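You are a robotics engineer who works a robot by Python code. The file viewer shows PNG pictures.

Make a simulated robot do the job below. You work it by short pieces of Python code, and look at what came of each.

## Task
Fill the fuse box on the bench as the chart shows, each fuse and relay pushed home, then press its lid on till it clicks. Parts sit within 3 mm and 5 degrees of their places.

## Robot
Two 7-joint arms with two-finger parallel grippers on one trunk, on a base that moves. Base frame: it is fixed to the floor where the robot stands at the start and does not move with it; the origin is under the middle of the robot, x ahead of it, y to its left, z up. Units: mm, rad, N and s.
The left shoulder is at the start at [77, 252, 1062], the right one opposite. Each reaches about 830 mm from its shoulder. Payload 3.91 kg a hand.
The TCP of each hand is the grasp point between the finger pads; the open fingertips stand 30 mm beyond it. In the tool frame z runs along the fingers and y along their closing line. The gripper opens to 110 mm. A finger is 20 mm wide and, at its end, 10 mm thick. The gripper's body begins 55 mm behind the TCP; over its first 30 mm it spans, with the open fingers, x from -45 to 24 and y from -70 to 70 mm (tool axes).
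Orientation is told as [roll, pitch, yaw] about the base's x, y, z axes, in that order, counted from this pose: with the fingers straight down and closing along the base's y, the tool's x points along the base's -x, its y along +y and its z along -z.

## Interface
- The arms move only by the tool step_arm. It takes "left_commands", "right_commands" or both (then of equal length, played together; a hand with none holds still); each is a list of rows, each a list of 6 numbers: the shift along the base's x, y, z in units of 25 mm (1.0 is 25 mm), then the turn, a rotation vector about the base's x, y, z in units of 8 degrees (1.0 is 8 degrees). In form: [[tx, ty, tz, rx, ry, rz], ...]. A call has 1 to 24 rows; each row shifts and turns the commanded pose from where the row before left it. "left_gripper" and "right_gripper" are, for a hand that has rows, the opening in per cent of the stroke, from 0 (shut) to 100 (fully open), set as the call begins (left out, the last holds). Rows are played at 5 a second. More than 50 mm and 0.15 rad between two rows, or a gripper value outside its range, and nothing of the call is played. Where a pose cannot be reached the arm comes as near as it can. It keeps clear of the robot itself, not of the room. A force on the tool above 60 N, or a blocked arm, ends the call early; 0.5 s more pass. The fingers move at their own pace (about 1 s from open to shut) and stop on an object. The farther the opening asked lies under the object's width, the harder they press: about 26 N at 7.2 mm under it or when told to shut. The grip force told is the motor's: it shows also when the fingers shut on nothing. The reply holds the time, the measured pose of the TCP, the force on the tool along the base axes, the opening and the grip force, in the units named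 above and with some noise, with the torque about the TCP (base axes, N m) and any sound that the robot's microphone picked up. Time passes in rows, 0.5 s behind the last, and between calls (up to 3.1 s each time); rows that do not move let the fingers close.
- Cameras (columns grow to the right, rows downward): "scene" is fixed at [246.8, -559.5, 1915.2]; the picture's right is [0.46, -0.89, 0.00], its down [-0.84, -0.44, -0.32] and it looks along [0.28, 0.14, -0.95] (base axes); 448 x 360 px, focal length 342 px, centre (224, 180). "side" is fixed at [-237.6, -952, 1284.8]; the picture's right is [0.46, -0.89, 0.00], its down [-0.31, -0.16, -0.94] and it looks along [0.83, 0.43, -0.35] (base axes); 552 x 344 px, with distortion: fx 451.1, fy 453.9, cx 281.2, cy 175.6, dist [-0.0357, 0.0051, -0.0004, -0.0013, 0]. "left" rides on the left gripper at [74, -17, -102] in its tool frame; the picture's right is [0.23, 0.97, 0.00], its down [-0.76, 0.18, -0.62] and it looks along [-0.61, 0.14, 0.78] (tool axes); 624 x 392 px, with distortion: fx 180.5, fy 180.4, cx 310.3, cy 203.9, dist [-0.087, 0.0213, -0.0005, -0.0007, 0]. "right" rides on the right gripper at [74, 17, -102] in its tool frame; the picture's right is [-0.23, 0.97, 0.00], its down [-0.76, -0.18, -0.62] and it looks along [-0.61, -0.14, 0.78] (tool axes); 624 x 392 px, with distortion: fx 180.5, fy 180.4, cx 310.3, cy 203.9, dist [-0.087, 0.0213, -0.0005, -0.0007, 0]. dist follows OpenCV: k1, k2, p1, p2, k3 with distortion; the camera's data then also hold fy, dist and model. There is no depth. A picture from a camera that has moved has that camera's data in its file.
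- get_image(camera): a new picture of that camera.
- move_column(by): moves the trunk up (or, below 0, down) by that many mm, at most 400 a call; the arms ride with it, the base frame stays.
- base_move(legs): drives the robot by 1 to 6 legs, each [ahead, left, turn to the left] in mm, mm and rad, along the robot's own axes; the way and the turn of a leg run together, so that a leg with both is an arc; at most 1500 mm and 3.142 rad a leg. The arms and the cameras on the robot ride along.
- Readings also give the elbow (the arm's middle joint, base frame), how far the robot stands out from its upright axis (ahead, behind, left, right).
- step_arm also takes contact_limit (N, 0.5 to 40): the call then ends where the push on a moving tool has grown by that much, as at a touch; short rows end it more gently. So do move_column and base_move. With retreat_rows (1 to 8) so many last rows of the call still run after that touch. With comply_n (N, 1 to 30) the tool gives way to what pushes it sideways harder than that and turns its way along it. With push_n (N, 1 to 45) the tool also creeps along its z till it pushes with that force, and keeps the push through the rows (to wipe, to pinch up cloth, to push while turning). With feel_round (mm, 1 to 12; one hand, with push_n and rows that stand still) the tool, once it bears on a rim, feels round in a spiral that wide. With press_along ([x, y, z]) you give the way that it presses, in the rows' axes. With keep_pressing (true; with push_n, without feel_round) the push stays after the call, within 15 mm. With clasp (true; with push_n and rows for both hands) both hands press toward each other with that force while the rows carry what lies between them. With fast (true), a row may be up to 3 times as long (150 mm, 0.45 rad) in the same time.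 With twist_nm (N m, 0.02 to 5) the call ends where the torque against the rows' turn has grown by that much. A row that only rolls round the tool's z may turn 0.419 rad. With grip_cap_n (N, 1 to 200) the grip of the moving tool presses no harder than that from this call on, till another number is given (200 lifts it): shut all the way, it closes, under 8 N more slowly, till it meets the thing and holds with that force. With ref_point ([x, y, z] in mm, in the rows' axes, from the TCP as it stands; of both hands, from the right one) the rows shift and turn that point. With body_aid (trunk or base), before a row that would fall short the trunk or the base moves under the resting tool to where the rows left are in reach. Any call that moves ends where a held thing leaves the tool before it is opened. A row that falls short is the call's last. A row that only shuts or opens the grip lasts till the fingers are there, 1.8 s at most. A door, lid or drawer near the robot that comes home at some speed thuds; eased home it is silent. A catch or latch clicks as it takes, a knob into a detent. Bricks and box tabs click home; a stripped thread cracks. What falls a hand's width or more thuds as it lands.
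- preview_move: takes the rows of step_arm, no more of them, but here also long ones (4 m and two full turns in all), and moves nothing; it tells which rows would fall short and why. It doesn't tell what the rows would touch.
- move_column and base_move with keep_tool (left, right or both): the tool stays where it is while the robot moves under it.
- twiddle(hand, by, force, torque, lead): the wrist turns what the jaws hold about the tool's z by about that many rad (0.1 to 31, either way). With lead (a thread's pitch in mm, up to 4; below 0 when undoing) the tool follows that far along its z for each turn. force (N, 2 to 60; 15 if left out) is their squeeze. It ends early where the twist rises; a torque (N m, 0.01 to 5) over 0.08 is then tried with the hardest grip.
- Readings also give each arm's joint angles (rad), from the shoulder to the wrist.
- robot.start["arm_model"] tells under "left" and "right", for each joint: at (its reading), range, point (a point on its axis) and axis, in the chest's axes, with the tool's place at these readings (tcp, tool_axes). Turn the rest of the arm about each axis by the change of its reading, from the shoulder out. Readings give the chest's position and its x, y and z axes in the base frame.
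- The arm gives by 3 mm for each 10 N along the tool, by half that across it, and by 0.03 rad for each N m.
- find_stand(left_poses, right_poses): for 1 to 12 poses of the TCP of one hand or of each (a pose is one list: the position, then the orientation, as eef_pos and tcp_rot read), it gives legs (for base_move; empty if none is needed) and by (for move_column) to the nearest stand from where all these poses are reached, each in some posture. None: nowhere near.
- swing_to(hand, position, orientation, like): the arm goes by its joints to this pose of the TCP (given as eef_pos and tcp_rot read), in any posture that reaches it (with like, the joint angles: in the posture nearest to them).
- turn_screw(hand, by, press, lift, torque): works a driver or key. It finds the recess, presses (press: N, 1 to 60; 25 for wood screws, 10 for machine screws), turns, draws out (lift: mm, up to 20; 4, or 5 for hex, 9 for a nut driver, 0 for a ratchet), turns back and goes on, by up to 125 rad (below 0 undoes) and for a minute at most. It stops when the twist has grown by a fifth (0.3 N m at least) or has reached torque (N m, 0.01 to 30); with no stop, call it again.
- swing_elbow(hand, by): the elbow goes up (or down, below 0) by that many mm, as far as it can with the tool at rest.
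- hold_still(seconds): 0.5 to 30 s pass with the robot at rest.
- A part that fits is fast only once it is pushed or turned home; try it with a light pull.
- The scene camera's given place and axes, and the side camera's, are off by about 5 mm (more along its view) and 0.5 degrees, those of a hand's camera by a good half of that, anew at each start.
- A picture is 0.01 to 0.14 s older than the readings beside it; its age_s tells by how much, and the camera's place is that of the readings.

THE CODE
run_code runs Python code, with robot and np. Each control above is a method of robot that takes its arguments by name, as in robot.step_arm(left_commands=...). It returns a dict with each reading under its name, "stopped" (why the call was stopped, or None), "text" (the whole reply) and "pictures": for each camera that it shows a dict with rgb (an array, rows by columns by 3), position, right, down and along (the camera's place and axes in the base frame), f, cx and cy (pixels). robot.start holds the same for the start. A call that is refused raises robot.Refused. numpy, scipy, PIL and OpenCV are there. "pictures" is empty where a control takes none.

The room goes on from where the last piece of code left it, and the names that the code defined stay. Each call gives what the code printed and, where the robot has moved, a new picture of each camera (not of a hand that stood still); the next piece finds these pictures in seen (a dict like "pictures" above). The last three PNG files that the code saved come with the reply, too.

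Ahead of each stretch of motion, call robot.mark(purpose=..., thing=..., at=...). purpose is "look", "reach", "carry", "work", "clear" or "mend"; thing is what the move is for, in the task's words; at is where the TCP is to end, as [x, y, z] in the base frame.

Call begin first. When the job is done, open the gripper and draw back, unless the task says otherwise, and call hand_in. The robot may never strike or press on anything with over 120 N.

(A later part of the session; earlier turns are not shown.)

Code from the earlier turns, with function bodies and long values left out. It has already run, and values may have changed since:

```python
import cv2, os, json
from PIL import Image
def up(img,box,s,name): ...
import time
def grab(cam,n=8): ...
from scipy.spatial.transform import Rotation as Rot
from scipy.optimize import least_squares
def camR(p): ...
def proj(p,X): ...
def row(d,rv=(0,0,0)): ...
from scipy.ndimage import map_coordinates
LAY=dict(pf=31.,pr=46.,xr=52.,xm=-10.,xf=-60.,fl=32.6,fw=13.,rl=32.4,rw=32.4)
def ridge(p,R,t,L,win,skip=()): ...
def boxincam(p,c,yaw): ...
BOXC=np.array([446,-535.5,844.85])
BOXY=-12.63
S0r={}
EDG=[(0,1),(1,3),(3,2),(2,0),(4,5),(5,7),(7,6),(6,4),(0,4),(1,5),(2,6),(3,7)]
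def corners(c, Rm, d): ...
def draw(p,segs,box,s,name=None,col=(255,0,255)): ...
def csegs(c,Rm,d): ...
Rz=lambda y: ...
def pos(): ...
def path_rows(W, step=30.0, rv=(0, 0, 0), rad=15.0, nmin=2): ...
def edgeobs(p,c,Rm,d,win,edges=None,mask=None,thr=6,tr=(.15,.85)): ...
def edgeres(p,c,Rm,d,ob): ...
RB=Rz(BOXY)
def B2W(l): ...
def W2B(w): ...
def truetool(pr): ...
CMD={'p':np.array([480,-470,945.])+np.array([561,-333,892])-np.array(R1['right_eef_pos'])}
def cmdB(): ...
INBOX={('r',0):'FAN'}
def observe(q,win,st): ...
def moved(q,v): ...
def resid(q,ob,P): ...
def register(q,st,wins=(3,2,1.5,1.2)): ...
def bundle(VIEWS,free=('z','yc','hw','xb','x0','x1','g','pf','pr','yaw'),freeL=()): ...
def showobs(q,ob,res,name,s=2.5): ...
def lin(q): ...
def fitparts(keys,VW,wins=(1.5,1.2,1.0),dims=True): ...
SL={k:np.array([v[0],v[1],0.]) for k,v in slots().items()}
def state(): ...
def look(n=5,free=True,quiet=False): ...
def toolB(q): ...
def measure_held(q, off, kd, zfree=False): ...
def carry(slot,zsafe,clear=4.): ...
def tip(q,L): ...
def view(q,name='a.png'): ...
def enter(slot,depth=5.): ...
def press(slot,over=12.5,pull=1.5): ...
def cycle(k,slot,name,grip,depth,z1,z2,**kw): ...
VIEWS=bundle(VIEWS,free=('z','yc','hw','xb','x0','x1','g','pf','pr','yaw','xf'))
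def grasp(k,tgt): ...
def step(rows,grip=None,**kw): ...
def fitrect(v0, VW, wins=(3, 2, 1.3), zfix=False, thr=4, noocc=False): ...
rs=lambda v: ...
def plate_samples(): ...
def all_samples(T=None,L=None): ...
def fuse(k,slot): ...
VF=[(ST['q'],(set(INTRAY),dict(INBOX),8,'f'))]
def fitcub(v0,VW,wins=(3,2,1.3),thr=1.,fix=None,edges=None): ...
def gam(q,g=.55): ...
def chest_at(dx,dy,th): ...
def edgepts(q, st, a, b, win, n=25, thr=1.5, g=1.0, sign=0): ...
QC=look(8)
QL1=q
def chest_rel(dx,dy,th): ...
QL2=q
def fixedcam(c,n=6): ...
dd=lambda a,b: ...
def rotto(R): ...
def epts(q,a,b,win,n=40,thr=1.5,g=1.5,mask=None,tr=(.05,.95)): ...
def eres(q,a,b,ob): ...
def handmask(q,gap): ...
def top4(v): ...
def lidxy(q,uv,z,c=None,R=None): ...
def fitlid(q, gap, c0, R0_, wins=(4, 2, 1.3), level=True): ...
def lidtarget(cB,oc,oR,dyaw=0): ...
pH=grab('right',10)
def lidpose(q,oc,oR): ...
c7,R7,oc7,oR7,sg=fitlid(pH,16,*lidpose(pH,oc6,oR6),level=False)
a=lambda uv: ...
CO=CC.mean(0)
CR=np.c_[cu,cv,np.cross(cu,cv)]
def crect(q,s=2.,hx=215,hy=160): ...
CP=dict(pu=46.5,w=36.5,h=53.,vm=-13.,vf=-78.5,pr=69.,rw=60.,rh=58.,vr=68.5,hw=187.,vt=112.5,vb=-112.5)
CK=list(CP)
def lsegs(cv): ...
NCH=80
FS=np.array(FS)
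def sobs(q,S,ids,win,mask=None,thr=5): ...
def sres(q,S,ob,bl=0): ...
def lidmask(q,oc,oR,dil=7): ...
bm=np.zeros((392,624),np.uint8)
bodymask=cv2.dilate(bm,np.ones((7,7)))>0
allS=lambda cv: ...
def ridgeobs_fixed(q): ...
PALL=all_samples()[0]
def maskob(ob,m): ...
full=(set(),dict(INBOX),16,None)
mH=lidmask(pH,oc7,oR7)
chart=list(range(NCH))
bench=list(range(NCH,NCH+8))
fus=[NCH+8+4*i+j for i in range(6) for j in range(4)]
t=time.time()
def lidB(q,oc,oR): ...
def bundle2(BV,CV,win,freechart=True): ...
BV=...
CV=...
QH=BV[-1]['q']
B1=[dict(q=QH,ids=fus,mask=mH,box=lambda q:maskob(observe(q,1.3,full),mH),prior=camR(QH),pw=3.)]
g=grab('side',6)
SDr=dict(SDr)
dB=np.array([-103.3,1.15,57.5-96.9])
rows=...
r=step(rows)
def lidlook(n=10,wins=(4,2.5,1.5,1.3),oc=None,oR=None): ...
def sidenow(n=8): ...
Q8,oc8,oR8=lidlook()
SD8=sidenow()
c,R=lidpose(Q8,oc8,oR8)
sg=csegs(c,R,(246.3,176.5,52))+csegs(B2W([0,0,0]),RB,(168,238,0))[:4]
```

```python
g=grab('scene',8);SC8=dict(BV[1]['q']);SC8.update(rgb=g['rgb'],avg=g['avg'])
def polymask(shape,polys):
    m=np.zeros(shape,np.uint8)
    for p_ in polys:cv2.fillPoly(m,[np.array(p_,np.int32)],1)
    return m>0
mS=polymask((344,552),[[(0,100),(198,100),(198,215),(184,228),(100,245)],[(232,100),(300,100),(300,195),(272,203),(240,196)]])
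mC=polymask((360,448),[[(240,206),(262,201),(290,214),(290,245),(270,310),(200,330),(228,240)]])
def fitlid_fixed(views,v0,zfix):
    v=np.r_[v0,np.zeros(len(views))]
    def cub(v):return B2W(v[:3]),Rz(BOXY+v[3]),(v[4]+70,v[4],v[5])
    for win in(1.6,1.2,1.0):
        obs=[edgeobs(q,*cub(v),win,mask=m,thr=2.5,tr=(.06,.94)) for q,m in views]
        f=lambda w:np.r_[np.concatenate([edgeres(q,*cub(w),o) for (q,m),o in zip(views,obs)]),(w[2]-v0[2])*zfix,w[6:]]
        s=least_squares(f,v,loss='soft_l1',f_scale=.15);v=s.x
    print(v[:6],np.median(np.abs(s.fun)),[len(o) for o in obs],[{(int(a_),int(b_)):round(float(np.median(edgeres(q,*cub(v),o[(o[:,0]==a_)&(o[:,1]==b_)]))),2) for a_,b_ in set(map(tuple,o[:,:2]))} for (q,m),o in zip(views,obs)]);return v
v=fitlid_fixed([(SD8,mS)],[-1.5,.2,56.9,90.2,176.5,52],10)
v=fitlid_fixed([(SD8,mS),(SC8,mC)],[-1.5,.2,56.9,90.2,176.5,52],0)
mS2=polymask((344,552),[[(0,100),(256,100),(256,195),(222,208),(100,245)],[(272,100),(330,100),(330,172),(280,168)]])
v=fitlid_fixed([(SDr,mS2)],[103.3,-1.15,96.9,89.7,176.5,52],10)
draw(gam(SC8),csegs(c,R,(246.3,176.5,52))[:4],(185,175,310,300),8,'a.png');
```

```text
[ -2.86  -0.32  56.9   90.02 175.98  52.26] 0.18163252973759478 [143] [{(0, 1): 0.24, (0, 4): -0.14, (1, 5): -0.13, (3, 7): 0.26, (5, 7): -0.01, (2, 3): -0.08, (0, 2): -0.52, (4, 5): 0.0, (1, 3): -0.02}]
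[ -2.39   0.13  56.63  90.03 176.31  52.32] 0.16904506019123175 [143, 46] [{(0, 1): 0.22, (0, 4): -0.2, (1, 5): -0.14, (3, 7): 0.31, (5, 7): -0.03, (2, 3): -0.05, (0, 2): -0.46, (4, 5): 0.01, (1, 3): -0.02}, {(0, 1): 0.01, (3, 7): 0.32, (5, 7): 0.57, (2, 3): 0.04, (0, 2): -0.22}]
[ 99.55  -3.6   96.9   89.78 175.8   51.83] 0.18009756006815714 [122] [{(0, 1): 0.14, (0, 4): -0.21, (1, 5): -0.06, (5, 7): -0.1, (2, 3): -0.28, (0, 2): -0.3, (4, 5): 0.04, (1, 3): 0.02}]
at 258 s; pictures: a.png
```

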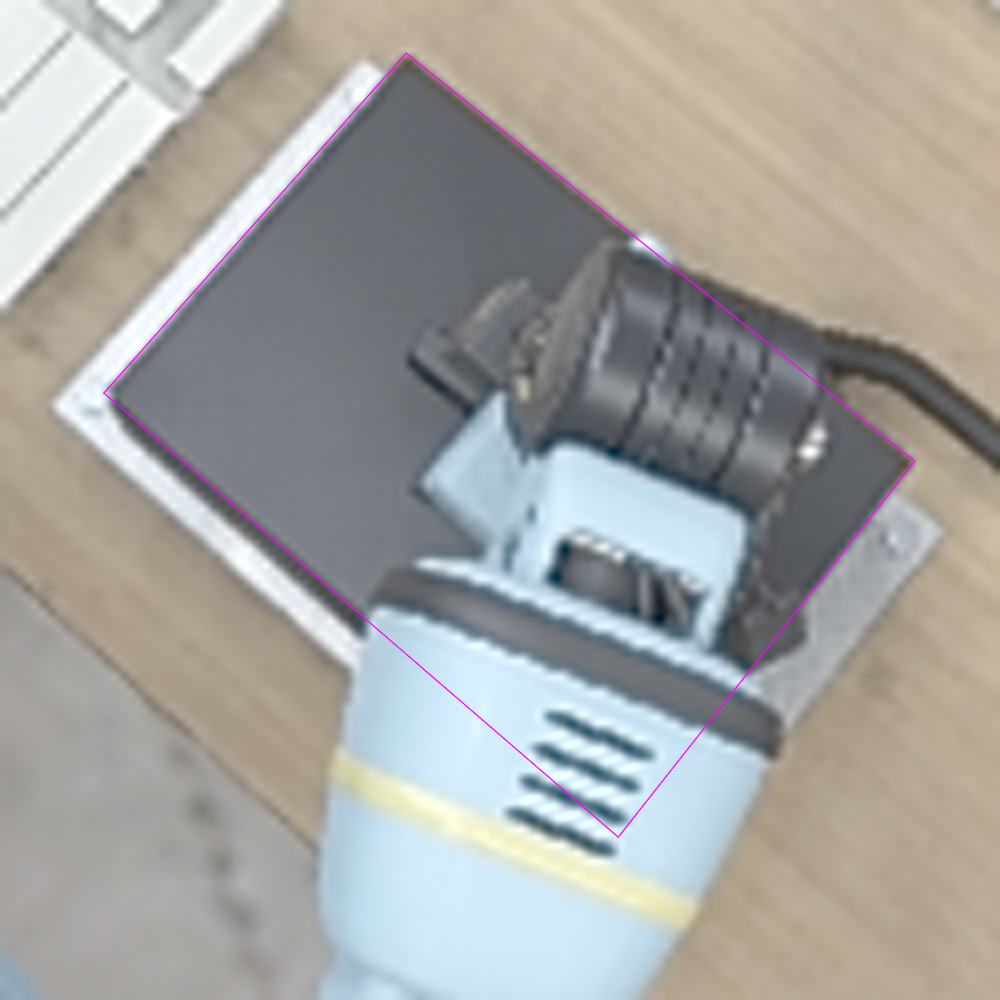

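```python
robot.mark(purpose='work',thing='lid',at=[444.5,-541.7,914])
rows=[row(RB@[1.4,-.1,-1.],(0,0,-.1)),row(RB@[.3,0,-2.]),row([0,0,-3]),row([0,0,-3.5]),row([0,0,-3.5]),row([0,0,-2.])]
r=step(rows,contact_limit=8);CMD['p']=CMD['p']+RB@[1.7,-.1,-15]
Q9,oc9,oR9=lidlook()
SD9=sidenow();draw(gam(SD9,.5),[],(165,180,345,310),8,'b.png');
```

```text
t 259.6 p [445.8, -539.6, 920.9] [0.0, -0.207, 1.353] F [0.0, 0.0, -2.3] T [0.02, 0.03, -0.02] gap 15.8 25.8 stop None ['stops so far: 1']
   lid [ 446.32 -535.33  885.9 ] [-0.03  0.3  77.47] res [np.float64(-0.0), np.float64(-0.0), None, np.float64(0.05), np.float64(-0.16)] [56, 52, 0, 8, 6]
   in tool [ -1.02  -0.21 -34.42] [ 0.02 12.05 -0.01] tip over lid [0.07 0.21 4.53]
   n 86 med 0.06 lid (array([ 0.36,  0.12, 41.83]), array([ 0.13,  0.2 , 90.15])) by reading (array([ 0.27,  0.24, 41.05]), array([-0.03,  0.3 , 90.1 ])) true-cmd [-0.91 -0.91  0.94]
at 260 s; pictures: scene, right, side, a.png, b.png
```

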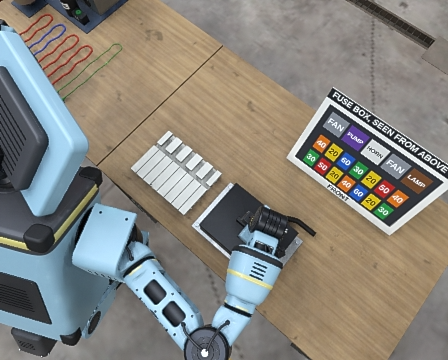

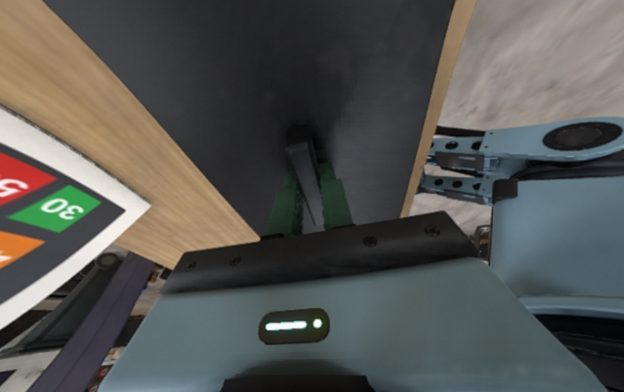

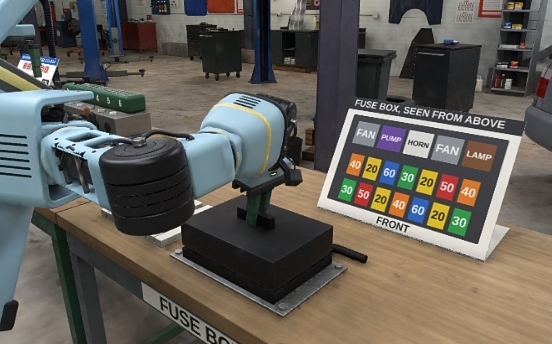

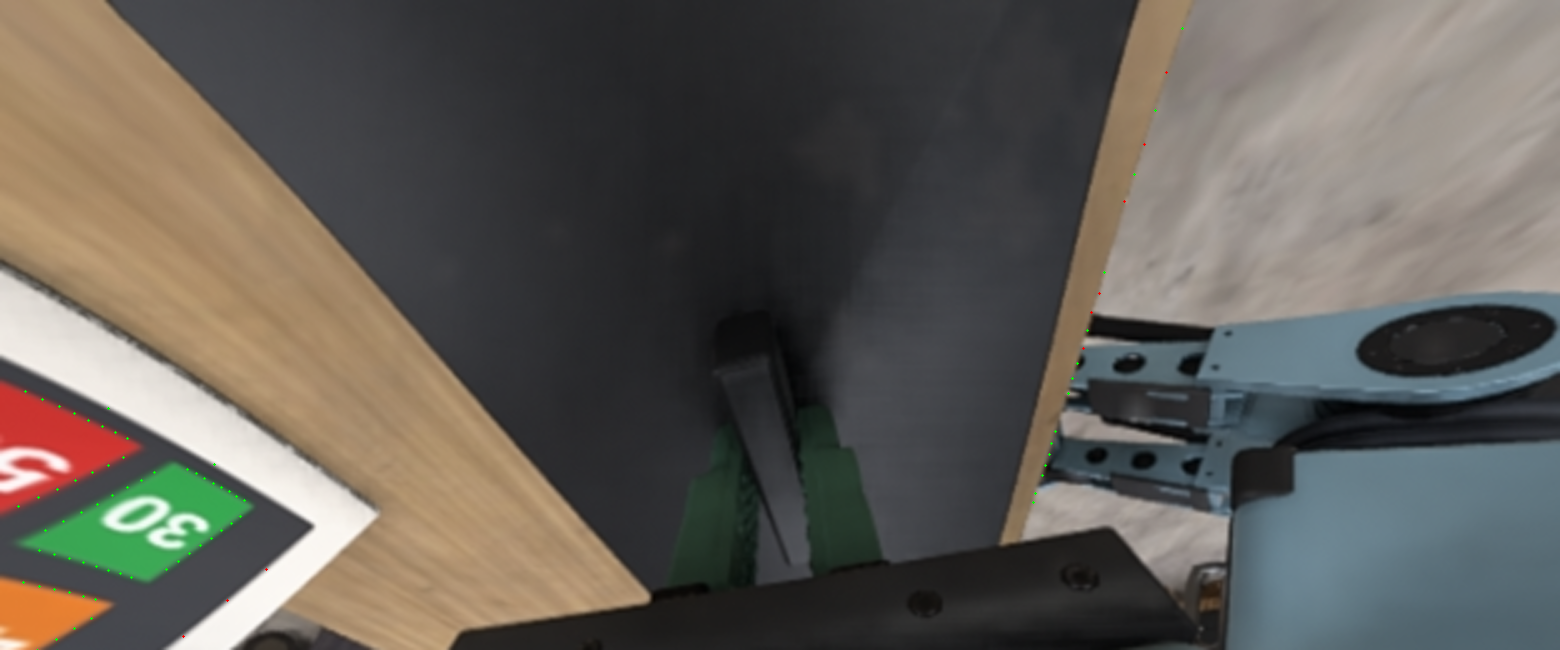

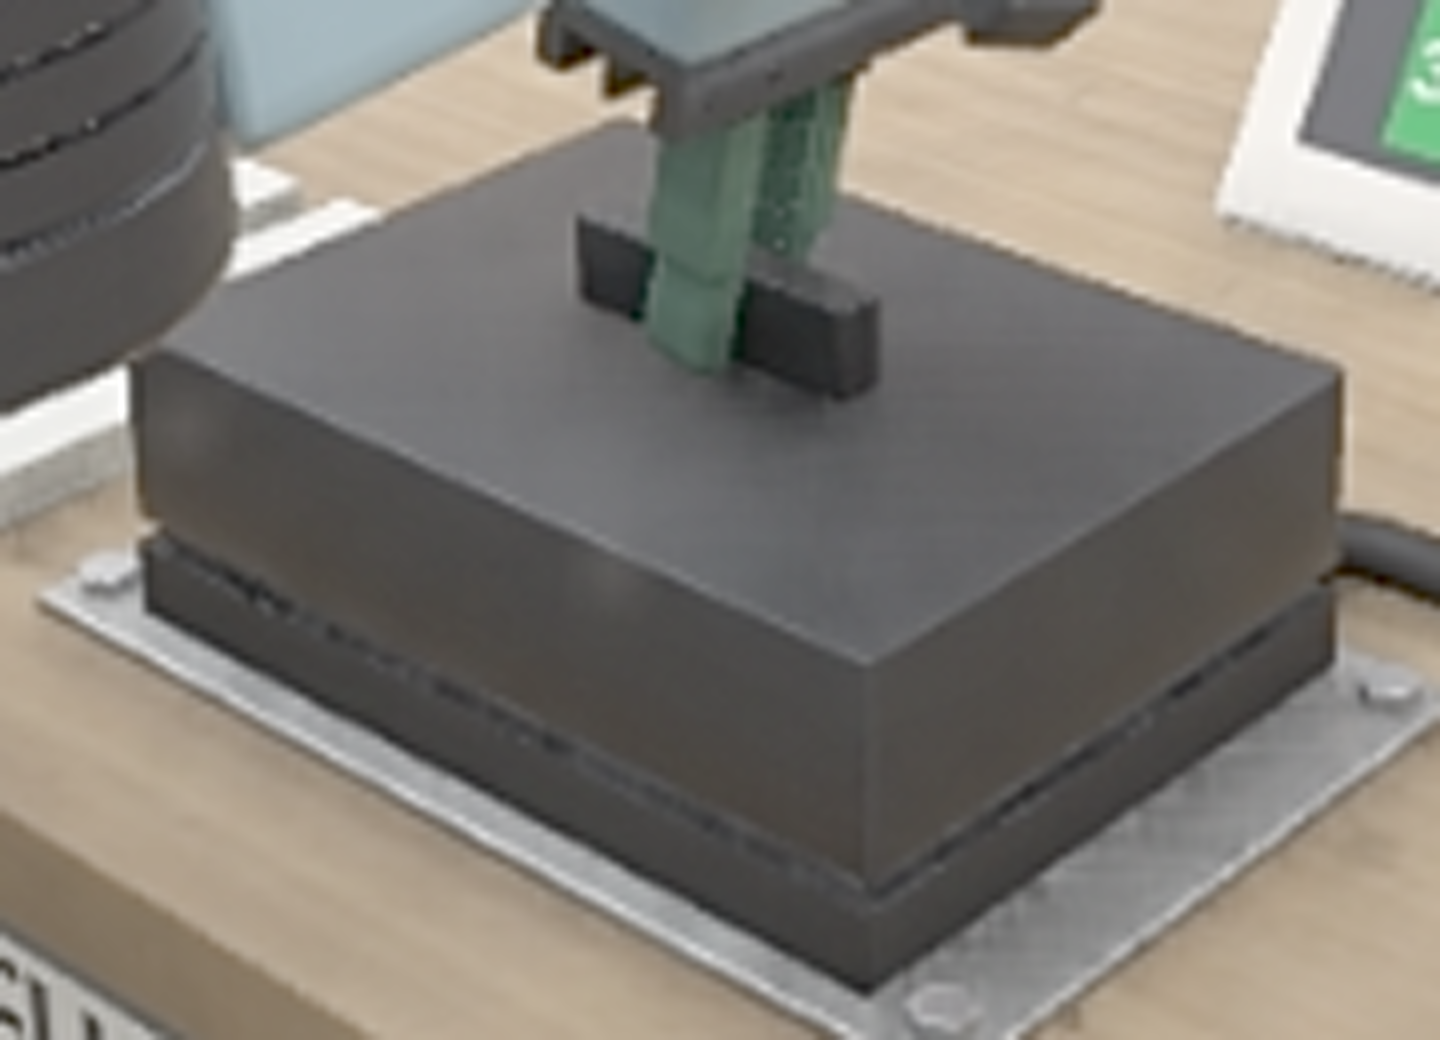

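```python
rows=[row([0,0,-3.5])]*2+[row(RB@[0,.16,-3.2])]*5+[[0]*6]
r=step(rows,contact_limit=38);CMD['p']=CMD['p']+RB@[0,.8,-23]
Q10,oc10,oR10=lidlook()
SD10=sidenow();draw(gam(SD10,.5),[],(165,180,345,310),8,'b.png');
```

```text
t 261.7 p [445.2, -539.6, 913.4] [-0.001, -0.207, 1.353] F [-6.2, 2.3, 2.1] T [-0.04, 0.04, -0.05] gap 15.7 26.2 stop stopped in row 8 (right hand): the force on the tool changed by as much as was asked; the commanded pose now lies on the row's line, as far along as the tool got ['heard: snap', 'stops so far: 1', "stopped in row 8 (right hand): the force on the tool changed by as much as was asked; the commanded pose now lies on the row's line, as far along as the tool got"]
   lid [ 445.6  -532.91  879.06] [ 0.01  0.04 77.43] res [np.float64(0.01), np.float64(-0.01), None, np.float64(0.03), np.float64(-0.13)] [56, 52, 0, 8, 6]
   in tool [ -0.93  -0.24 -34.21] [ 0.01 11.86 -0.06] tip over lid [0.04 0.25 4.31]
   n 82 med 0.07 lid (array([ 0.03, -0.15, 35.65]), array([ 0.15,  0.01, 90.15])) by reading (array([-0.95,  2.44, 34.21]), array([ 0.01,  0.04, 90.06])) true-cmd [-1.27 -2.04 17.53]
at 262 s; pictures: scene, right, side, a.png, b.png
```

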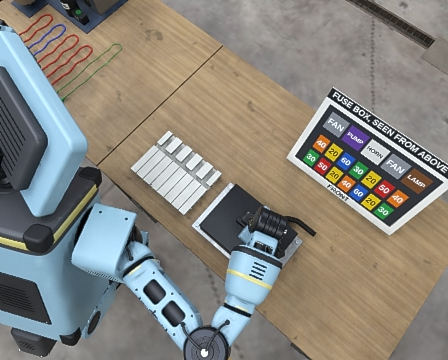

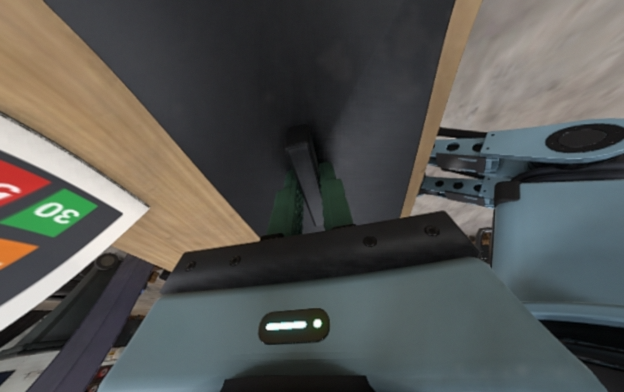

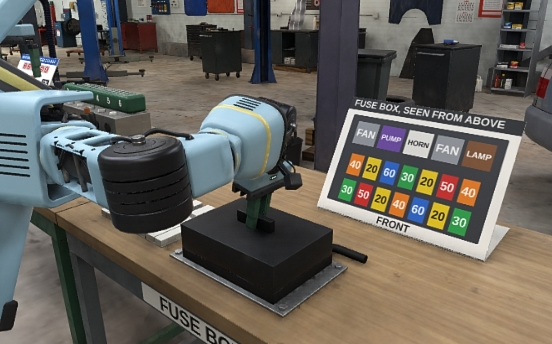

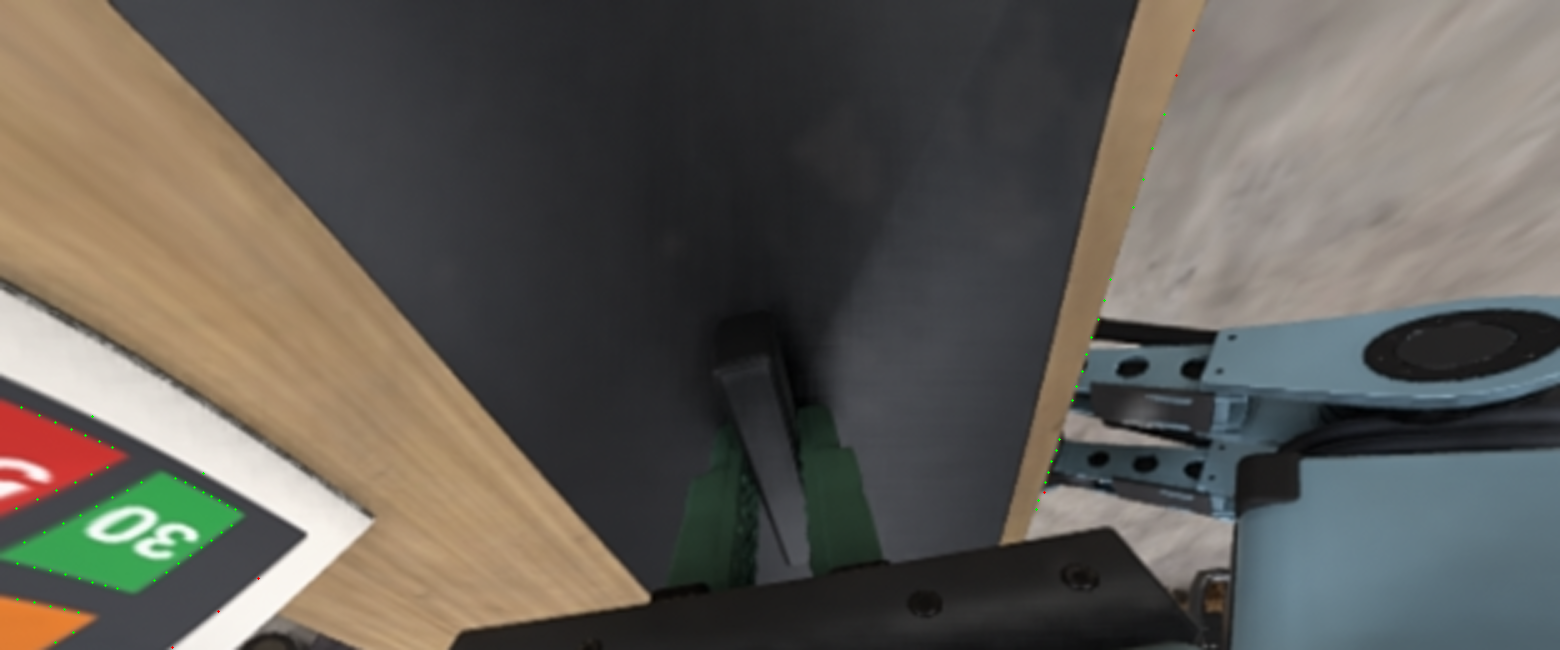

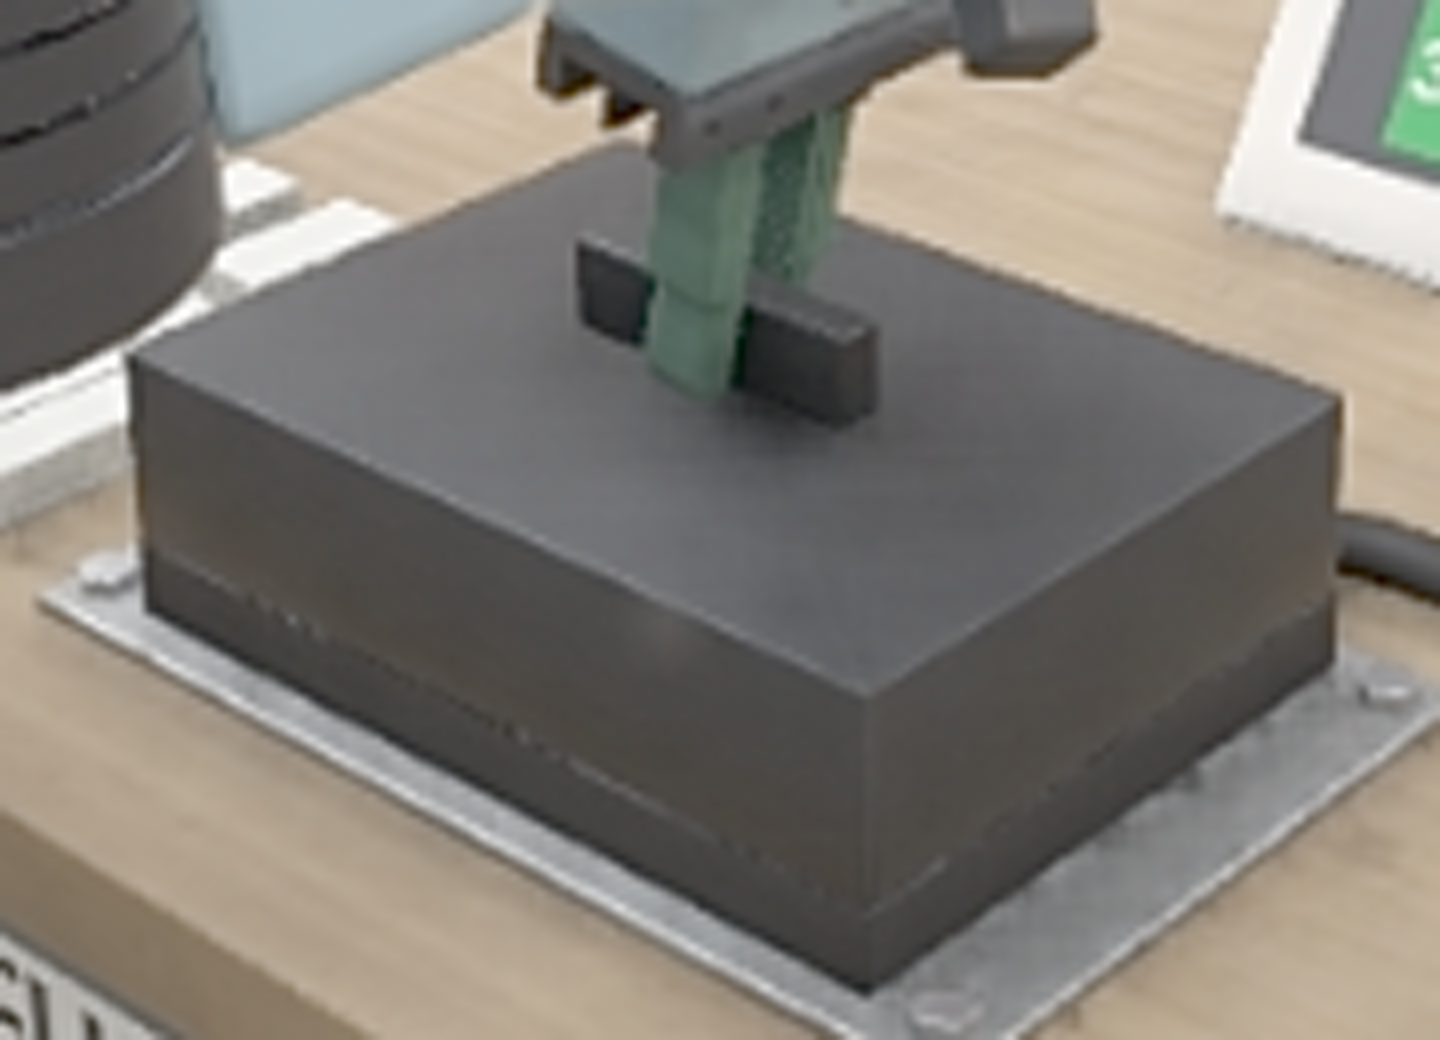

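```python
r=step([row([-.5,.15,2.]),row([-.3,.1,1.6]),[0]*6,[0]*6])
Q11,oc11,oR11=lidlook()
SD11=sidenow();print(np.abs(SD11['avg']-SD10['avg'])[235:300,200:330].mean())
v=fitlid_fixed([(SD10,mS)],[0,0,35.6,90.,176.3,52],10);v=fitlid_fixed([(SD11,mS)],[0,0,35.6,90.,176.3,52],10)
```

```text
t 262.7 p [445.2, -539.6, 913.4] [0.0, -0.207, 1.353] F [-2.3, 3.2, -9.3] T [-0.04, -0.06, -0.01] gap 15.9 25.7 stop None ['stops so far: 1']
   lid [ 445.61 -532.89  879.06] [ 0.03  0.04 77.44] res [np.float64(0.0), np.float64(0.0), None, np.float64(0.23), np.float64(-0.29)] [56, 52, 0, 8, 6]
   in tool [ -0.91  -0.26 -34.2 ] [ 0.01 11.86 -0.05] tip over lid [0.02 0.27 4.3 ]
   n 82 med 0.06 lid (array([ 0.01, -0.03, 35.74]), array([ 0.17,  0.03, 90.14])) by reading (array([-0.96,  2.46, 34.21]), array([ 0.03,  0.04, 90.07])) true-cmd [-1.29 -1.92 17.62]
1.3897535
[ -1.17  -0.97  35.6   89.92 175.94  53.57] 0.2384710225296996 [162] [{(0, 1): 0.34, (0, 4): -0.19, (1, 5): -0.04, (3, 7): 0.2, (5, 7): 0.12, (2, 3): -0.32, (0, 2): -0.3, (4, 5): -0.04, (1, 3): 0.13}]
[ -1.09  -0.92  35.6   89.91 175.97  53.87] 0.21941932193507394 [159] [{(0, 1): 0.31, (0, 4): -0.2, (1, 5): -0.02, (3, 7): 0.19, (5, 7): 0.04, (2, 3): -0.35, (0, 2): -0.29, (4, 5): 0.02, (1, 3): 0.14}]
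at 263 s; pictures: scene, side, a.png
```

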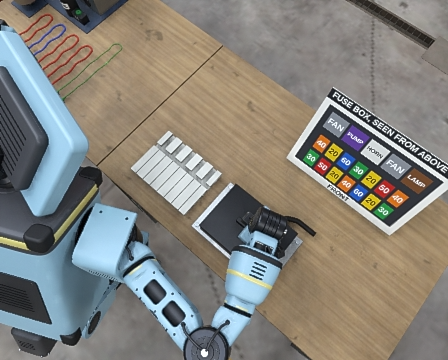

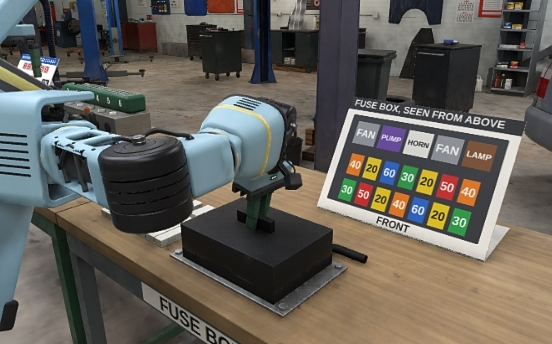

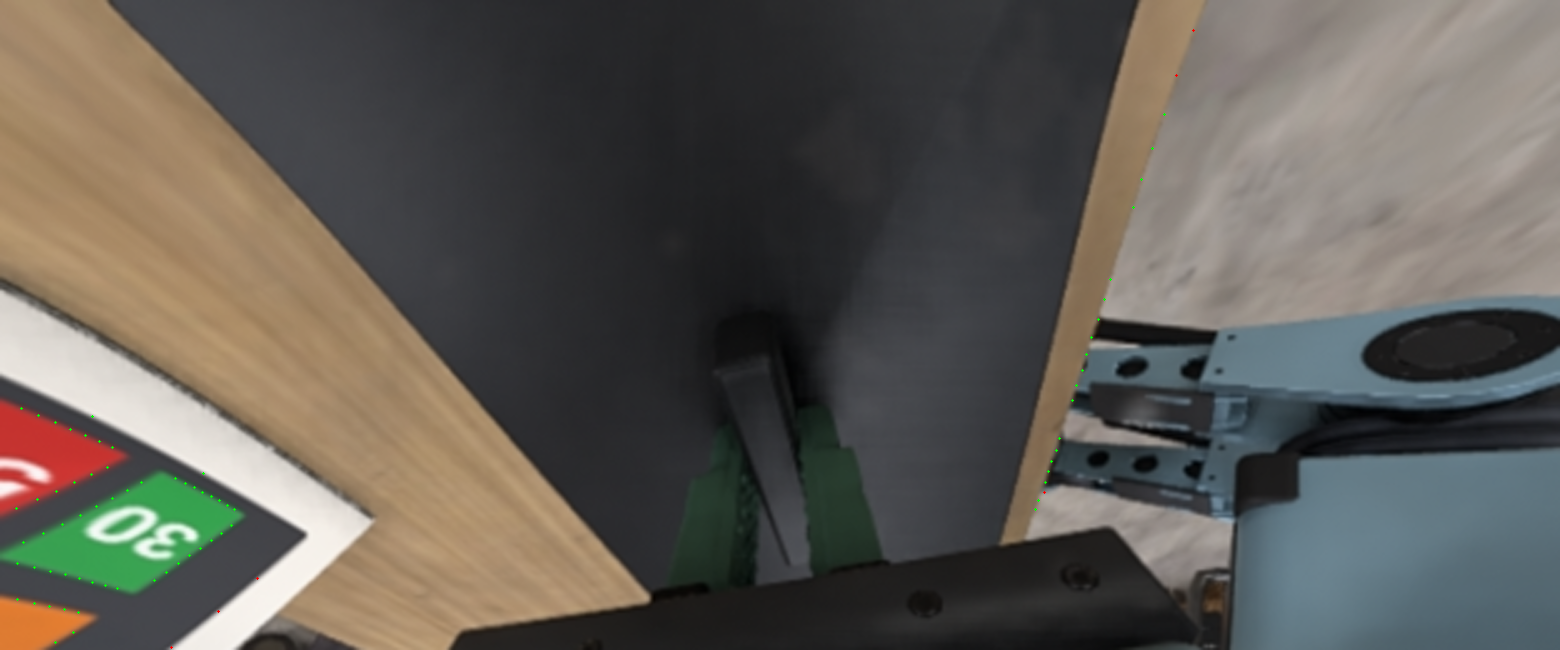

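```python
up_=np.array([5,-10,115.])
robot.mark(purpose='clear',thing='lid',at=list(np.round(pos()+up_,1)))
step([[0]*6],grip=40)
r=step(path_rows([up_],step=22),grip=110)
print(r['text'])
SDf=sidenow();draw(gam(SDf,.6),[],(80,85,552,330),3,'a.png')
v=fitlid_fixed([(SDf,mS)],[0,0,35.6,90.,176.3,52],10)
g=grab('scene',4);up(g['rgb'],(0,0,448,320),3,'b.png')
```

```text
t 264.1 p [445.3, -539.7, 913.5] [-0.001, -0.207, 1.353] F [-0.8, 0.7, -0.7] T [0.03, 0.0, 0.03] gap 39.7 0.0 stop None ['stops so far: 1']
t 265.8 p [449.6, -549.2, 1030.7] [-0.001, -0.205, 1.353] F [-0.4, 0.2, -0.4] T [0.0, -0.02, 0.0] gap 110.1 0.0 stop None ['stops so far: 1']
clock: 265.8
left_eef_pos: [513.5, 236.3, 1142.1]
left_tcp_rot: [0.0, 0.003, 0.233]
left_force: [0.2, 0.3, 1.0]
left_ft_torque: [-0.02, 0.04, -0.01]
left_finger_gap: 109.9
left_gripper_force: 0.0
left_joint angles: [2.599, 0.625, -1.384, 1.679, 2.033, -1.965, 1.185]
left_elbow: [329.6, 443.2, 1199.9]
right_eef_pos: [449.6, -549.2, 1030.7]
right_tcp_rot: [-0.001, -0.205, 1.353]
right_force: [-0.4, 0.2, -0.4]
right_ft_torque: [0.0, -0.02, 0.0]
right_finger_gap: 110.1
right_gripper_force: 0.0
right_joint angles: [1.838, 2.206, -0.993, 1.958, 2.066, -1.749, -1.239]
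right_elbow: [143.1, -581.6, 1135.1]
right joints allow a turn about the tool's z of: [4.538, -1.745]
trunk travel left (down, up): [-329.0, 186.0]
robot x, y, heading: [105.1, -43.9, 0.234]
stands out: [508.0, 310.0, 494.0, 679.0]
chest position: [164.1, -27.0, 1078.3]
chest axes: [[0.8258, 0.1964, -0.5287], [-0.2313, 0.9729, 0.0], [0.5144, 0.1223, 0.8488]]
stops so far: 1
[ -1.02  -0.89  35.6   89.92 176.02  53.99] 0.23846661322461066 [165] [{(0, 1): 0.29, (0, 4): -0.24, (1, 5): -0.04, (3, 7): 0.19, (5, 7): 0.02, (2, 3): -0.27, (0, 2): -0.25, (4, 5): 0.09, (1, 3): 0.15}]
at 266 s; pictures: scene, right, side, a.png, b.png
```

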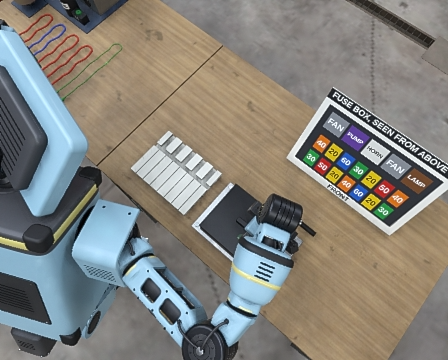

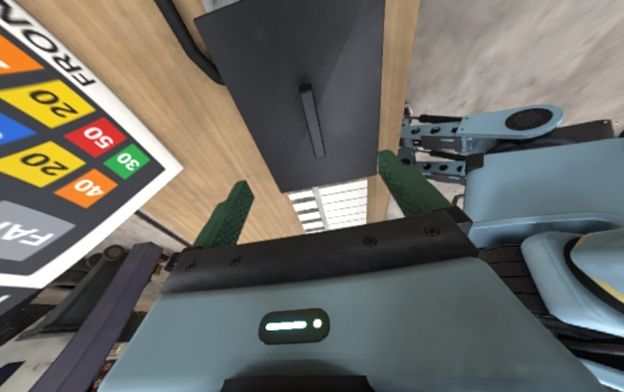

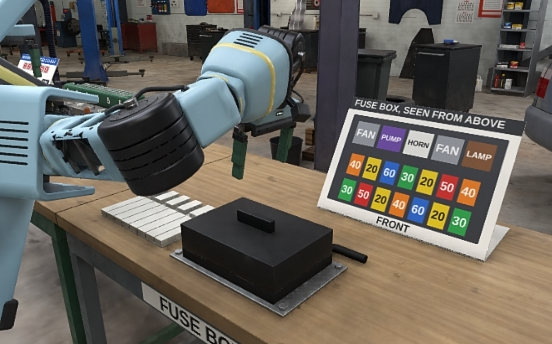

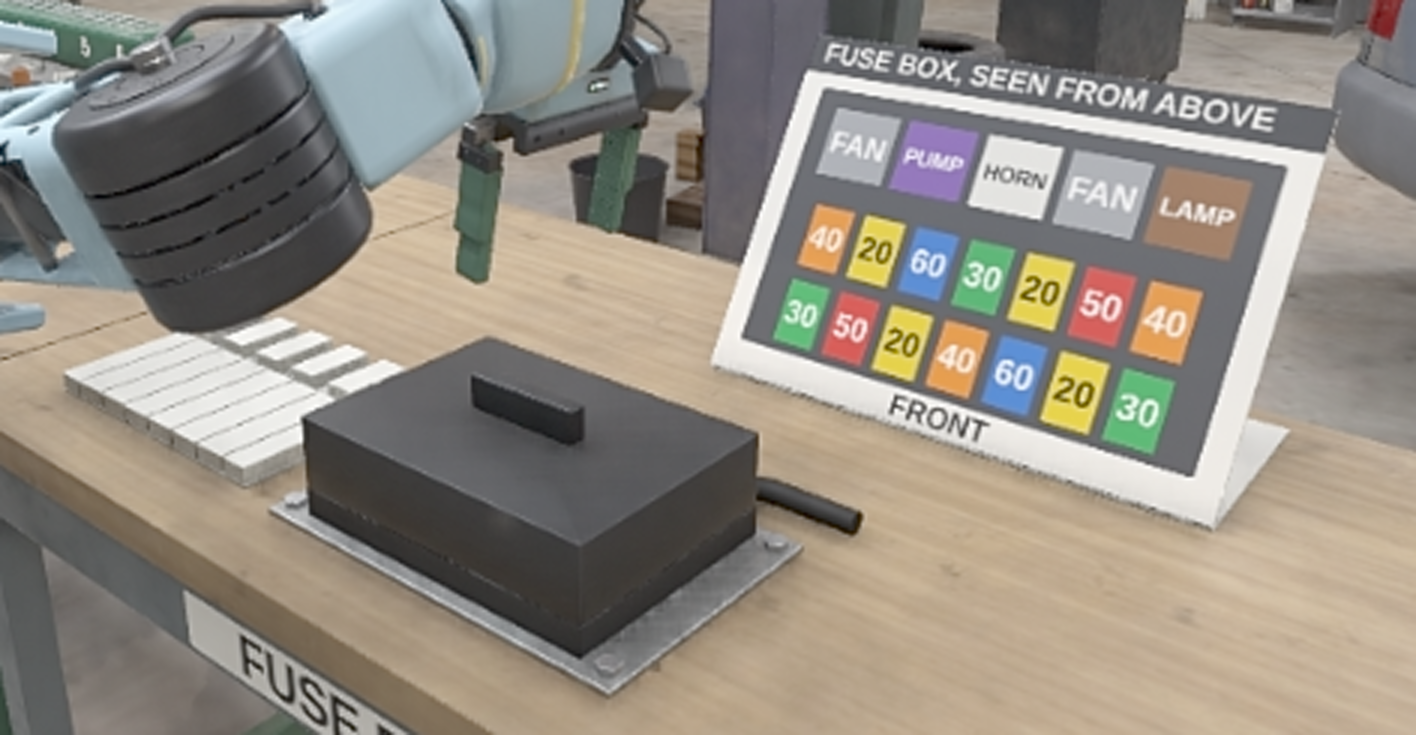

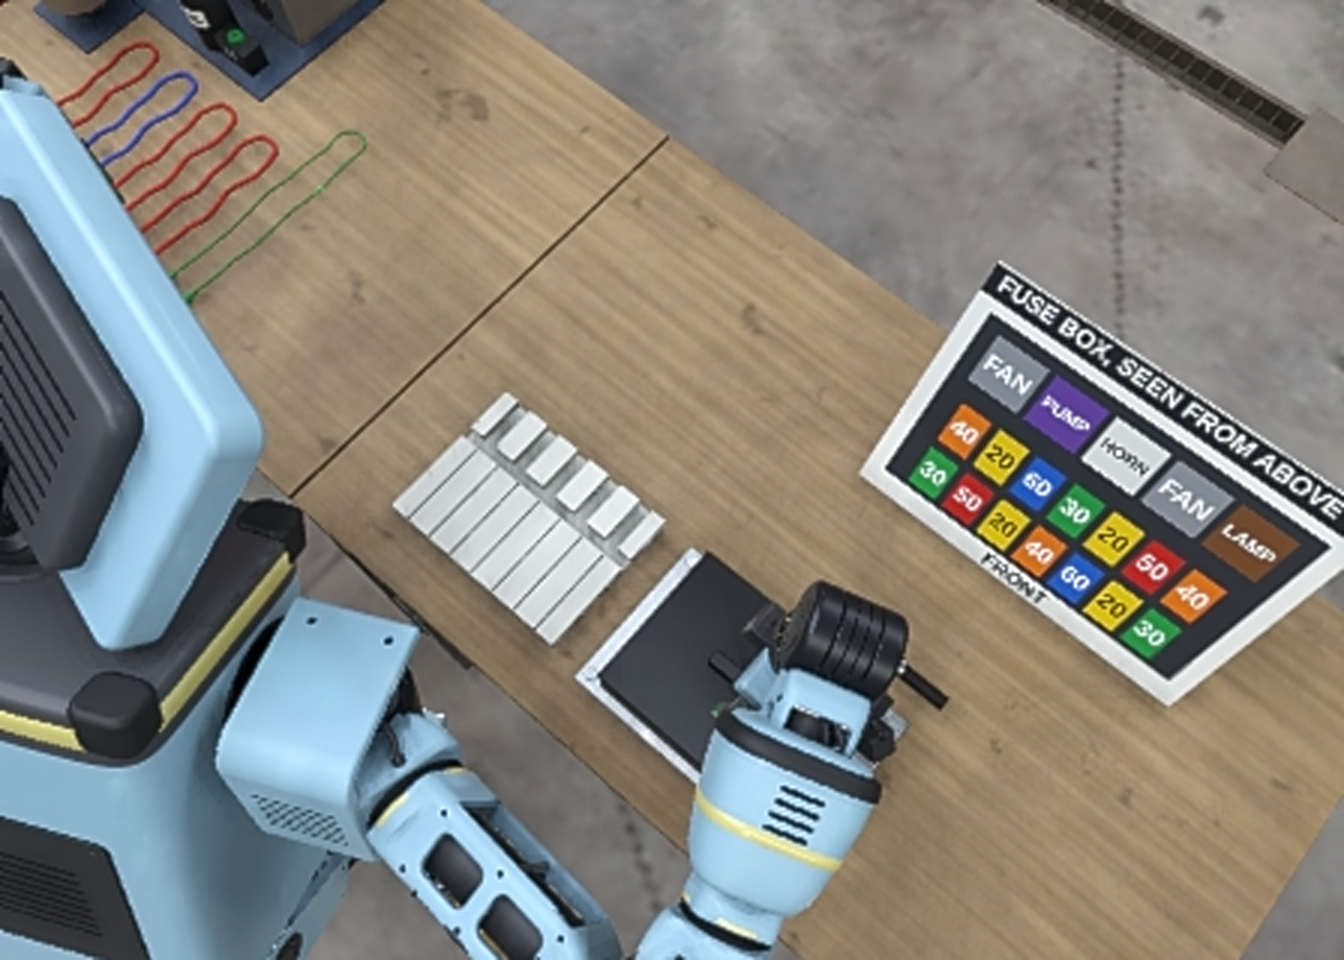

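Request:
hand_in()

```text
Handed in.
```

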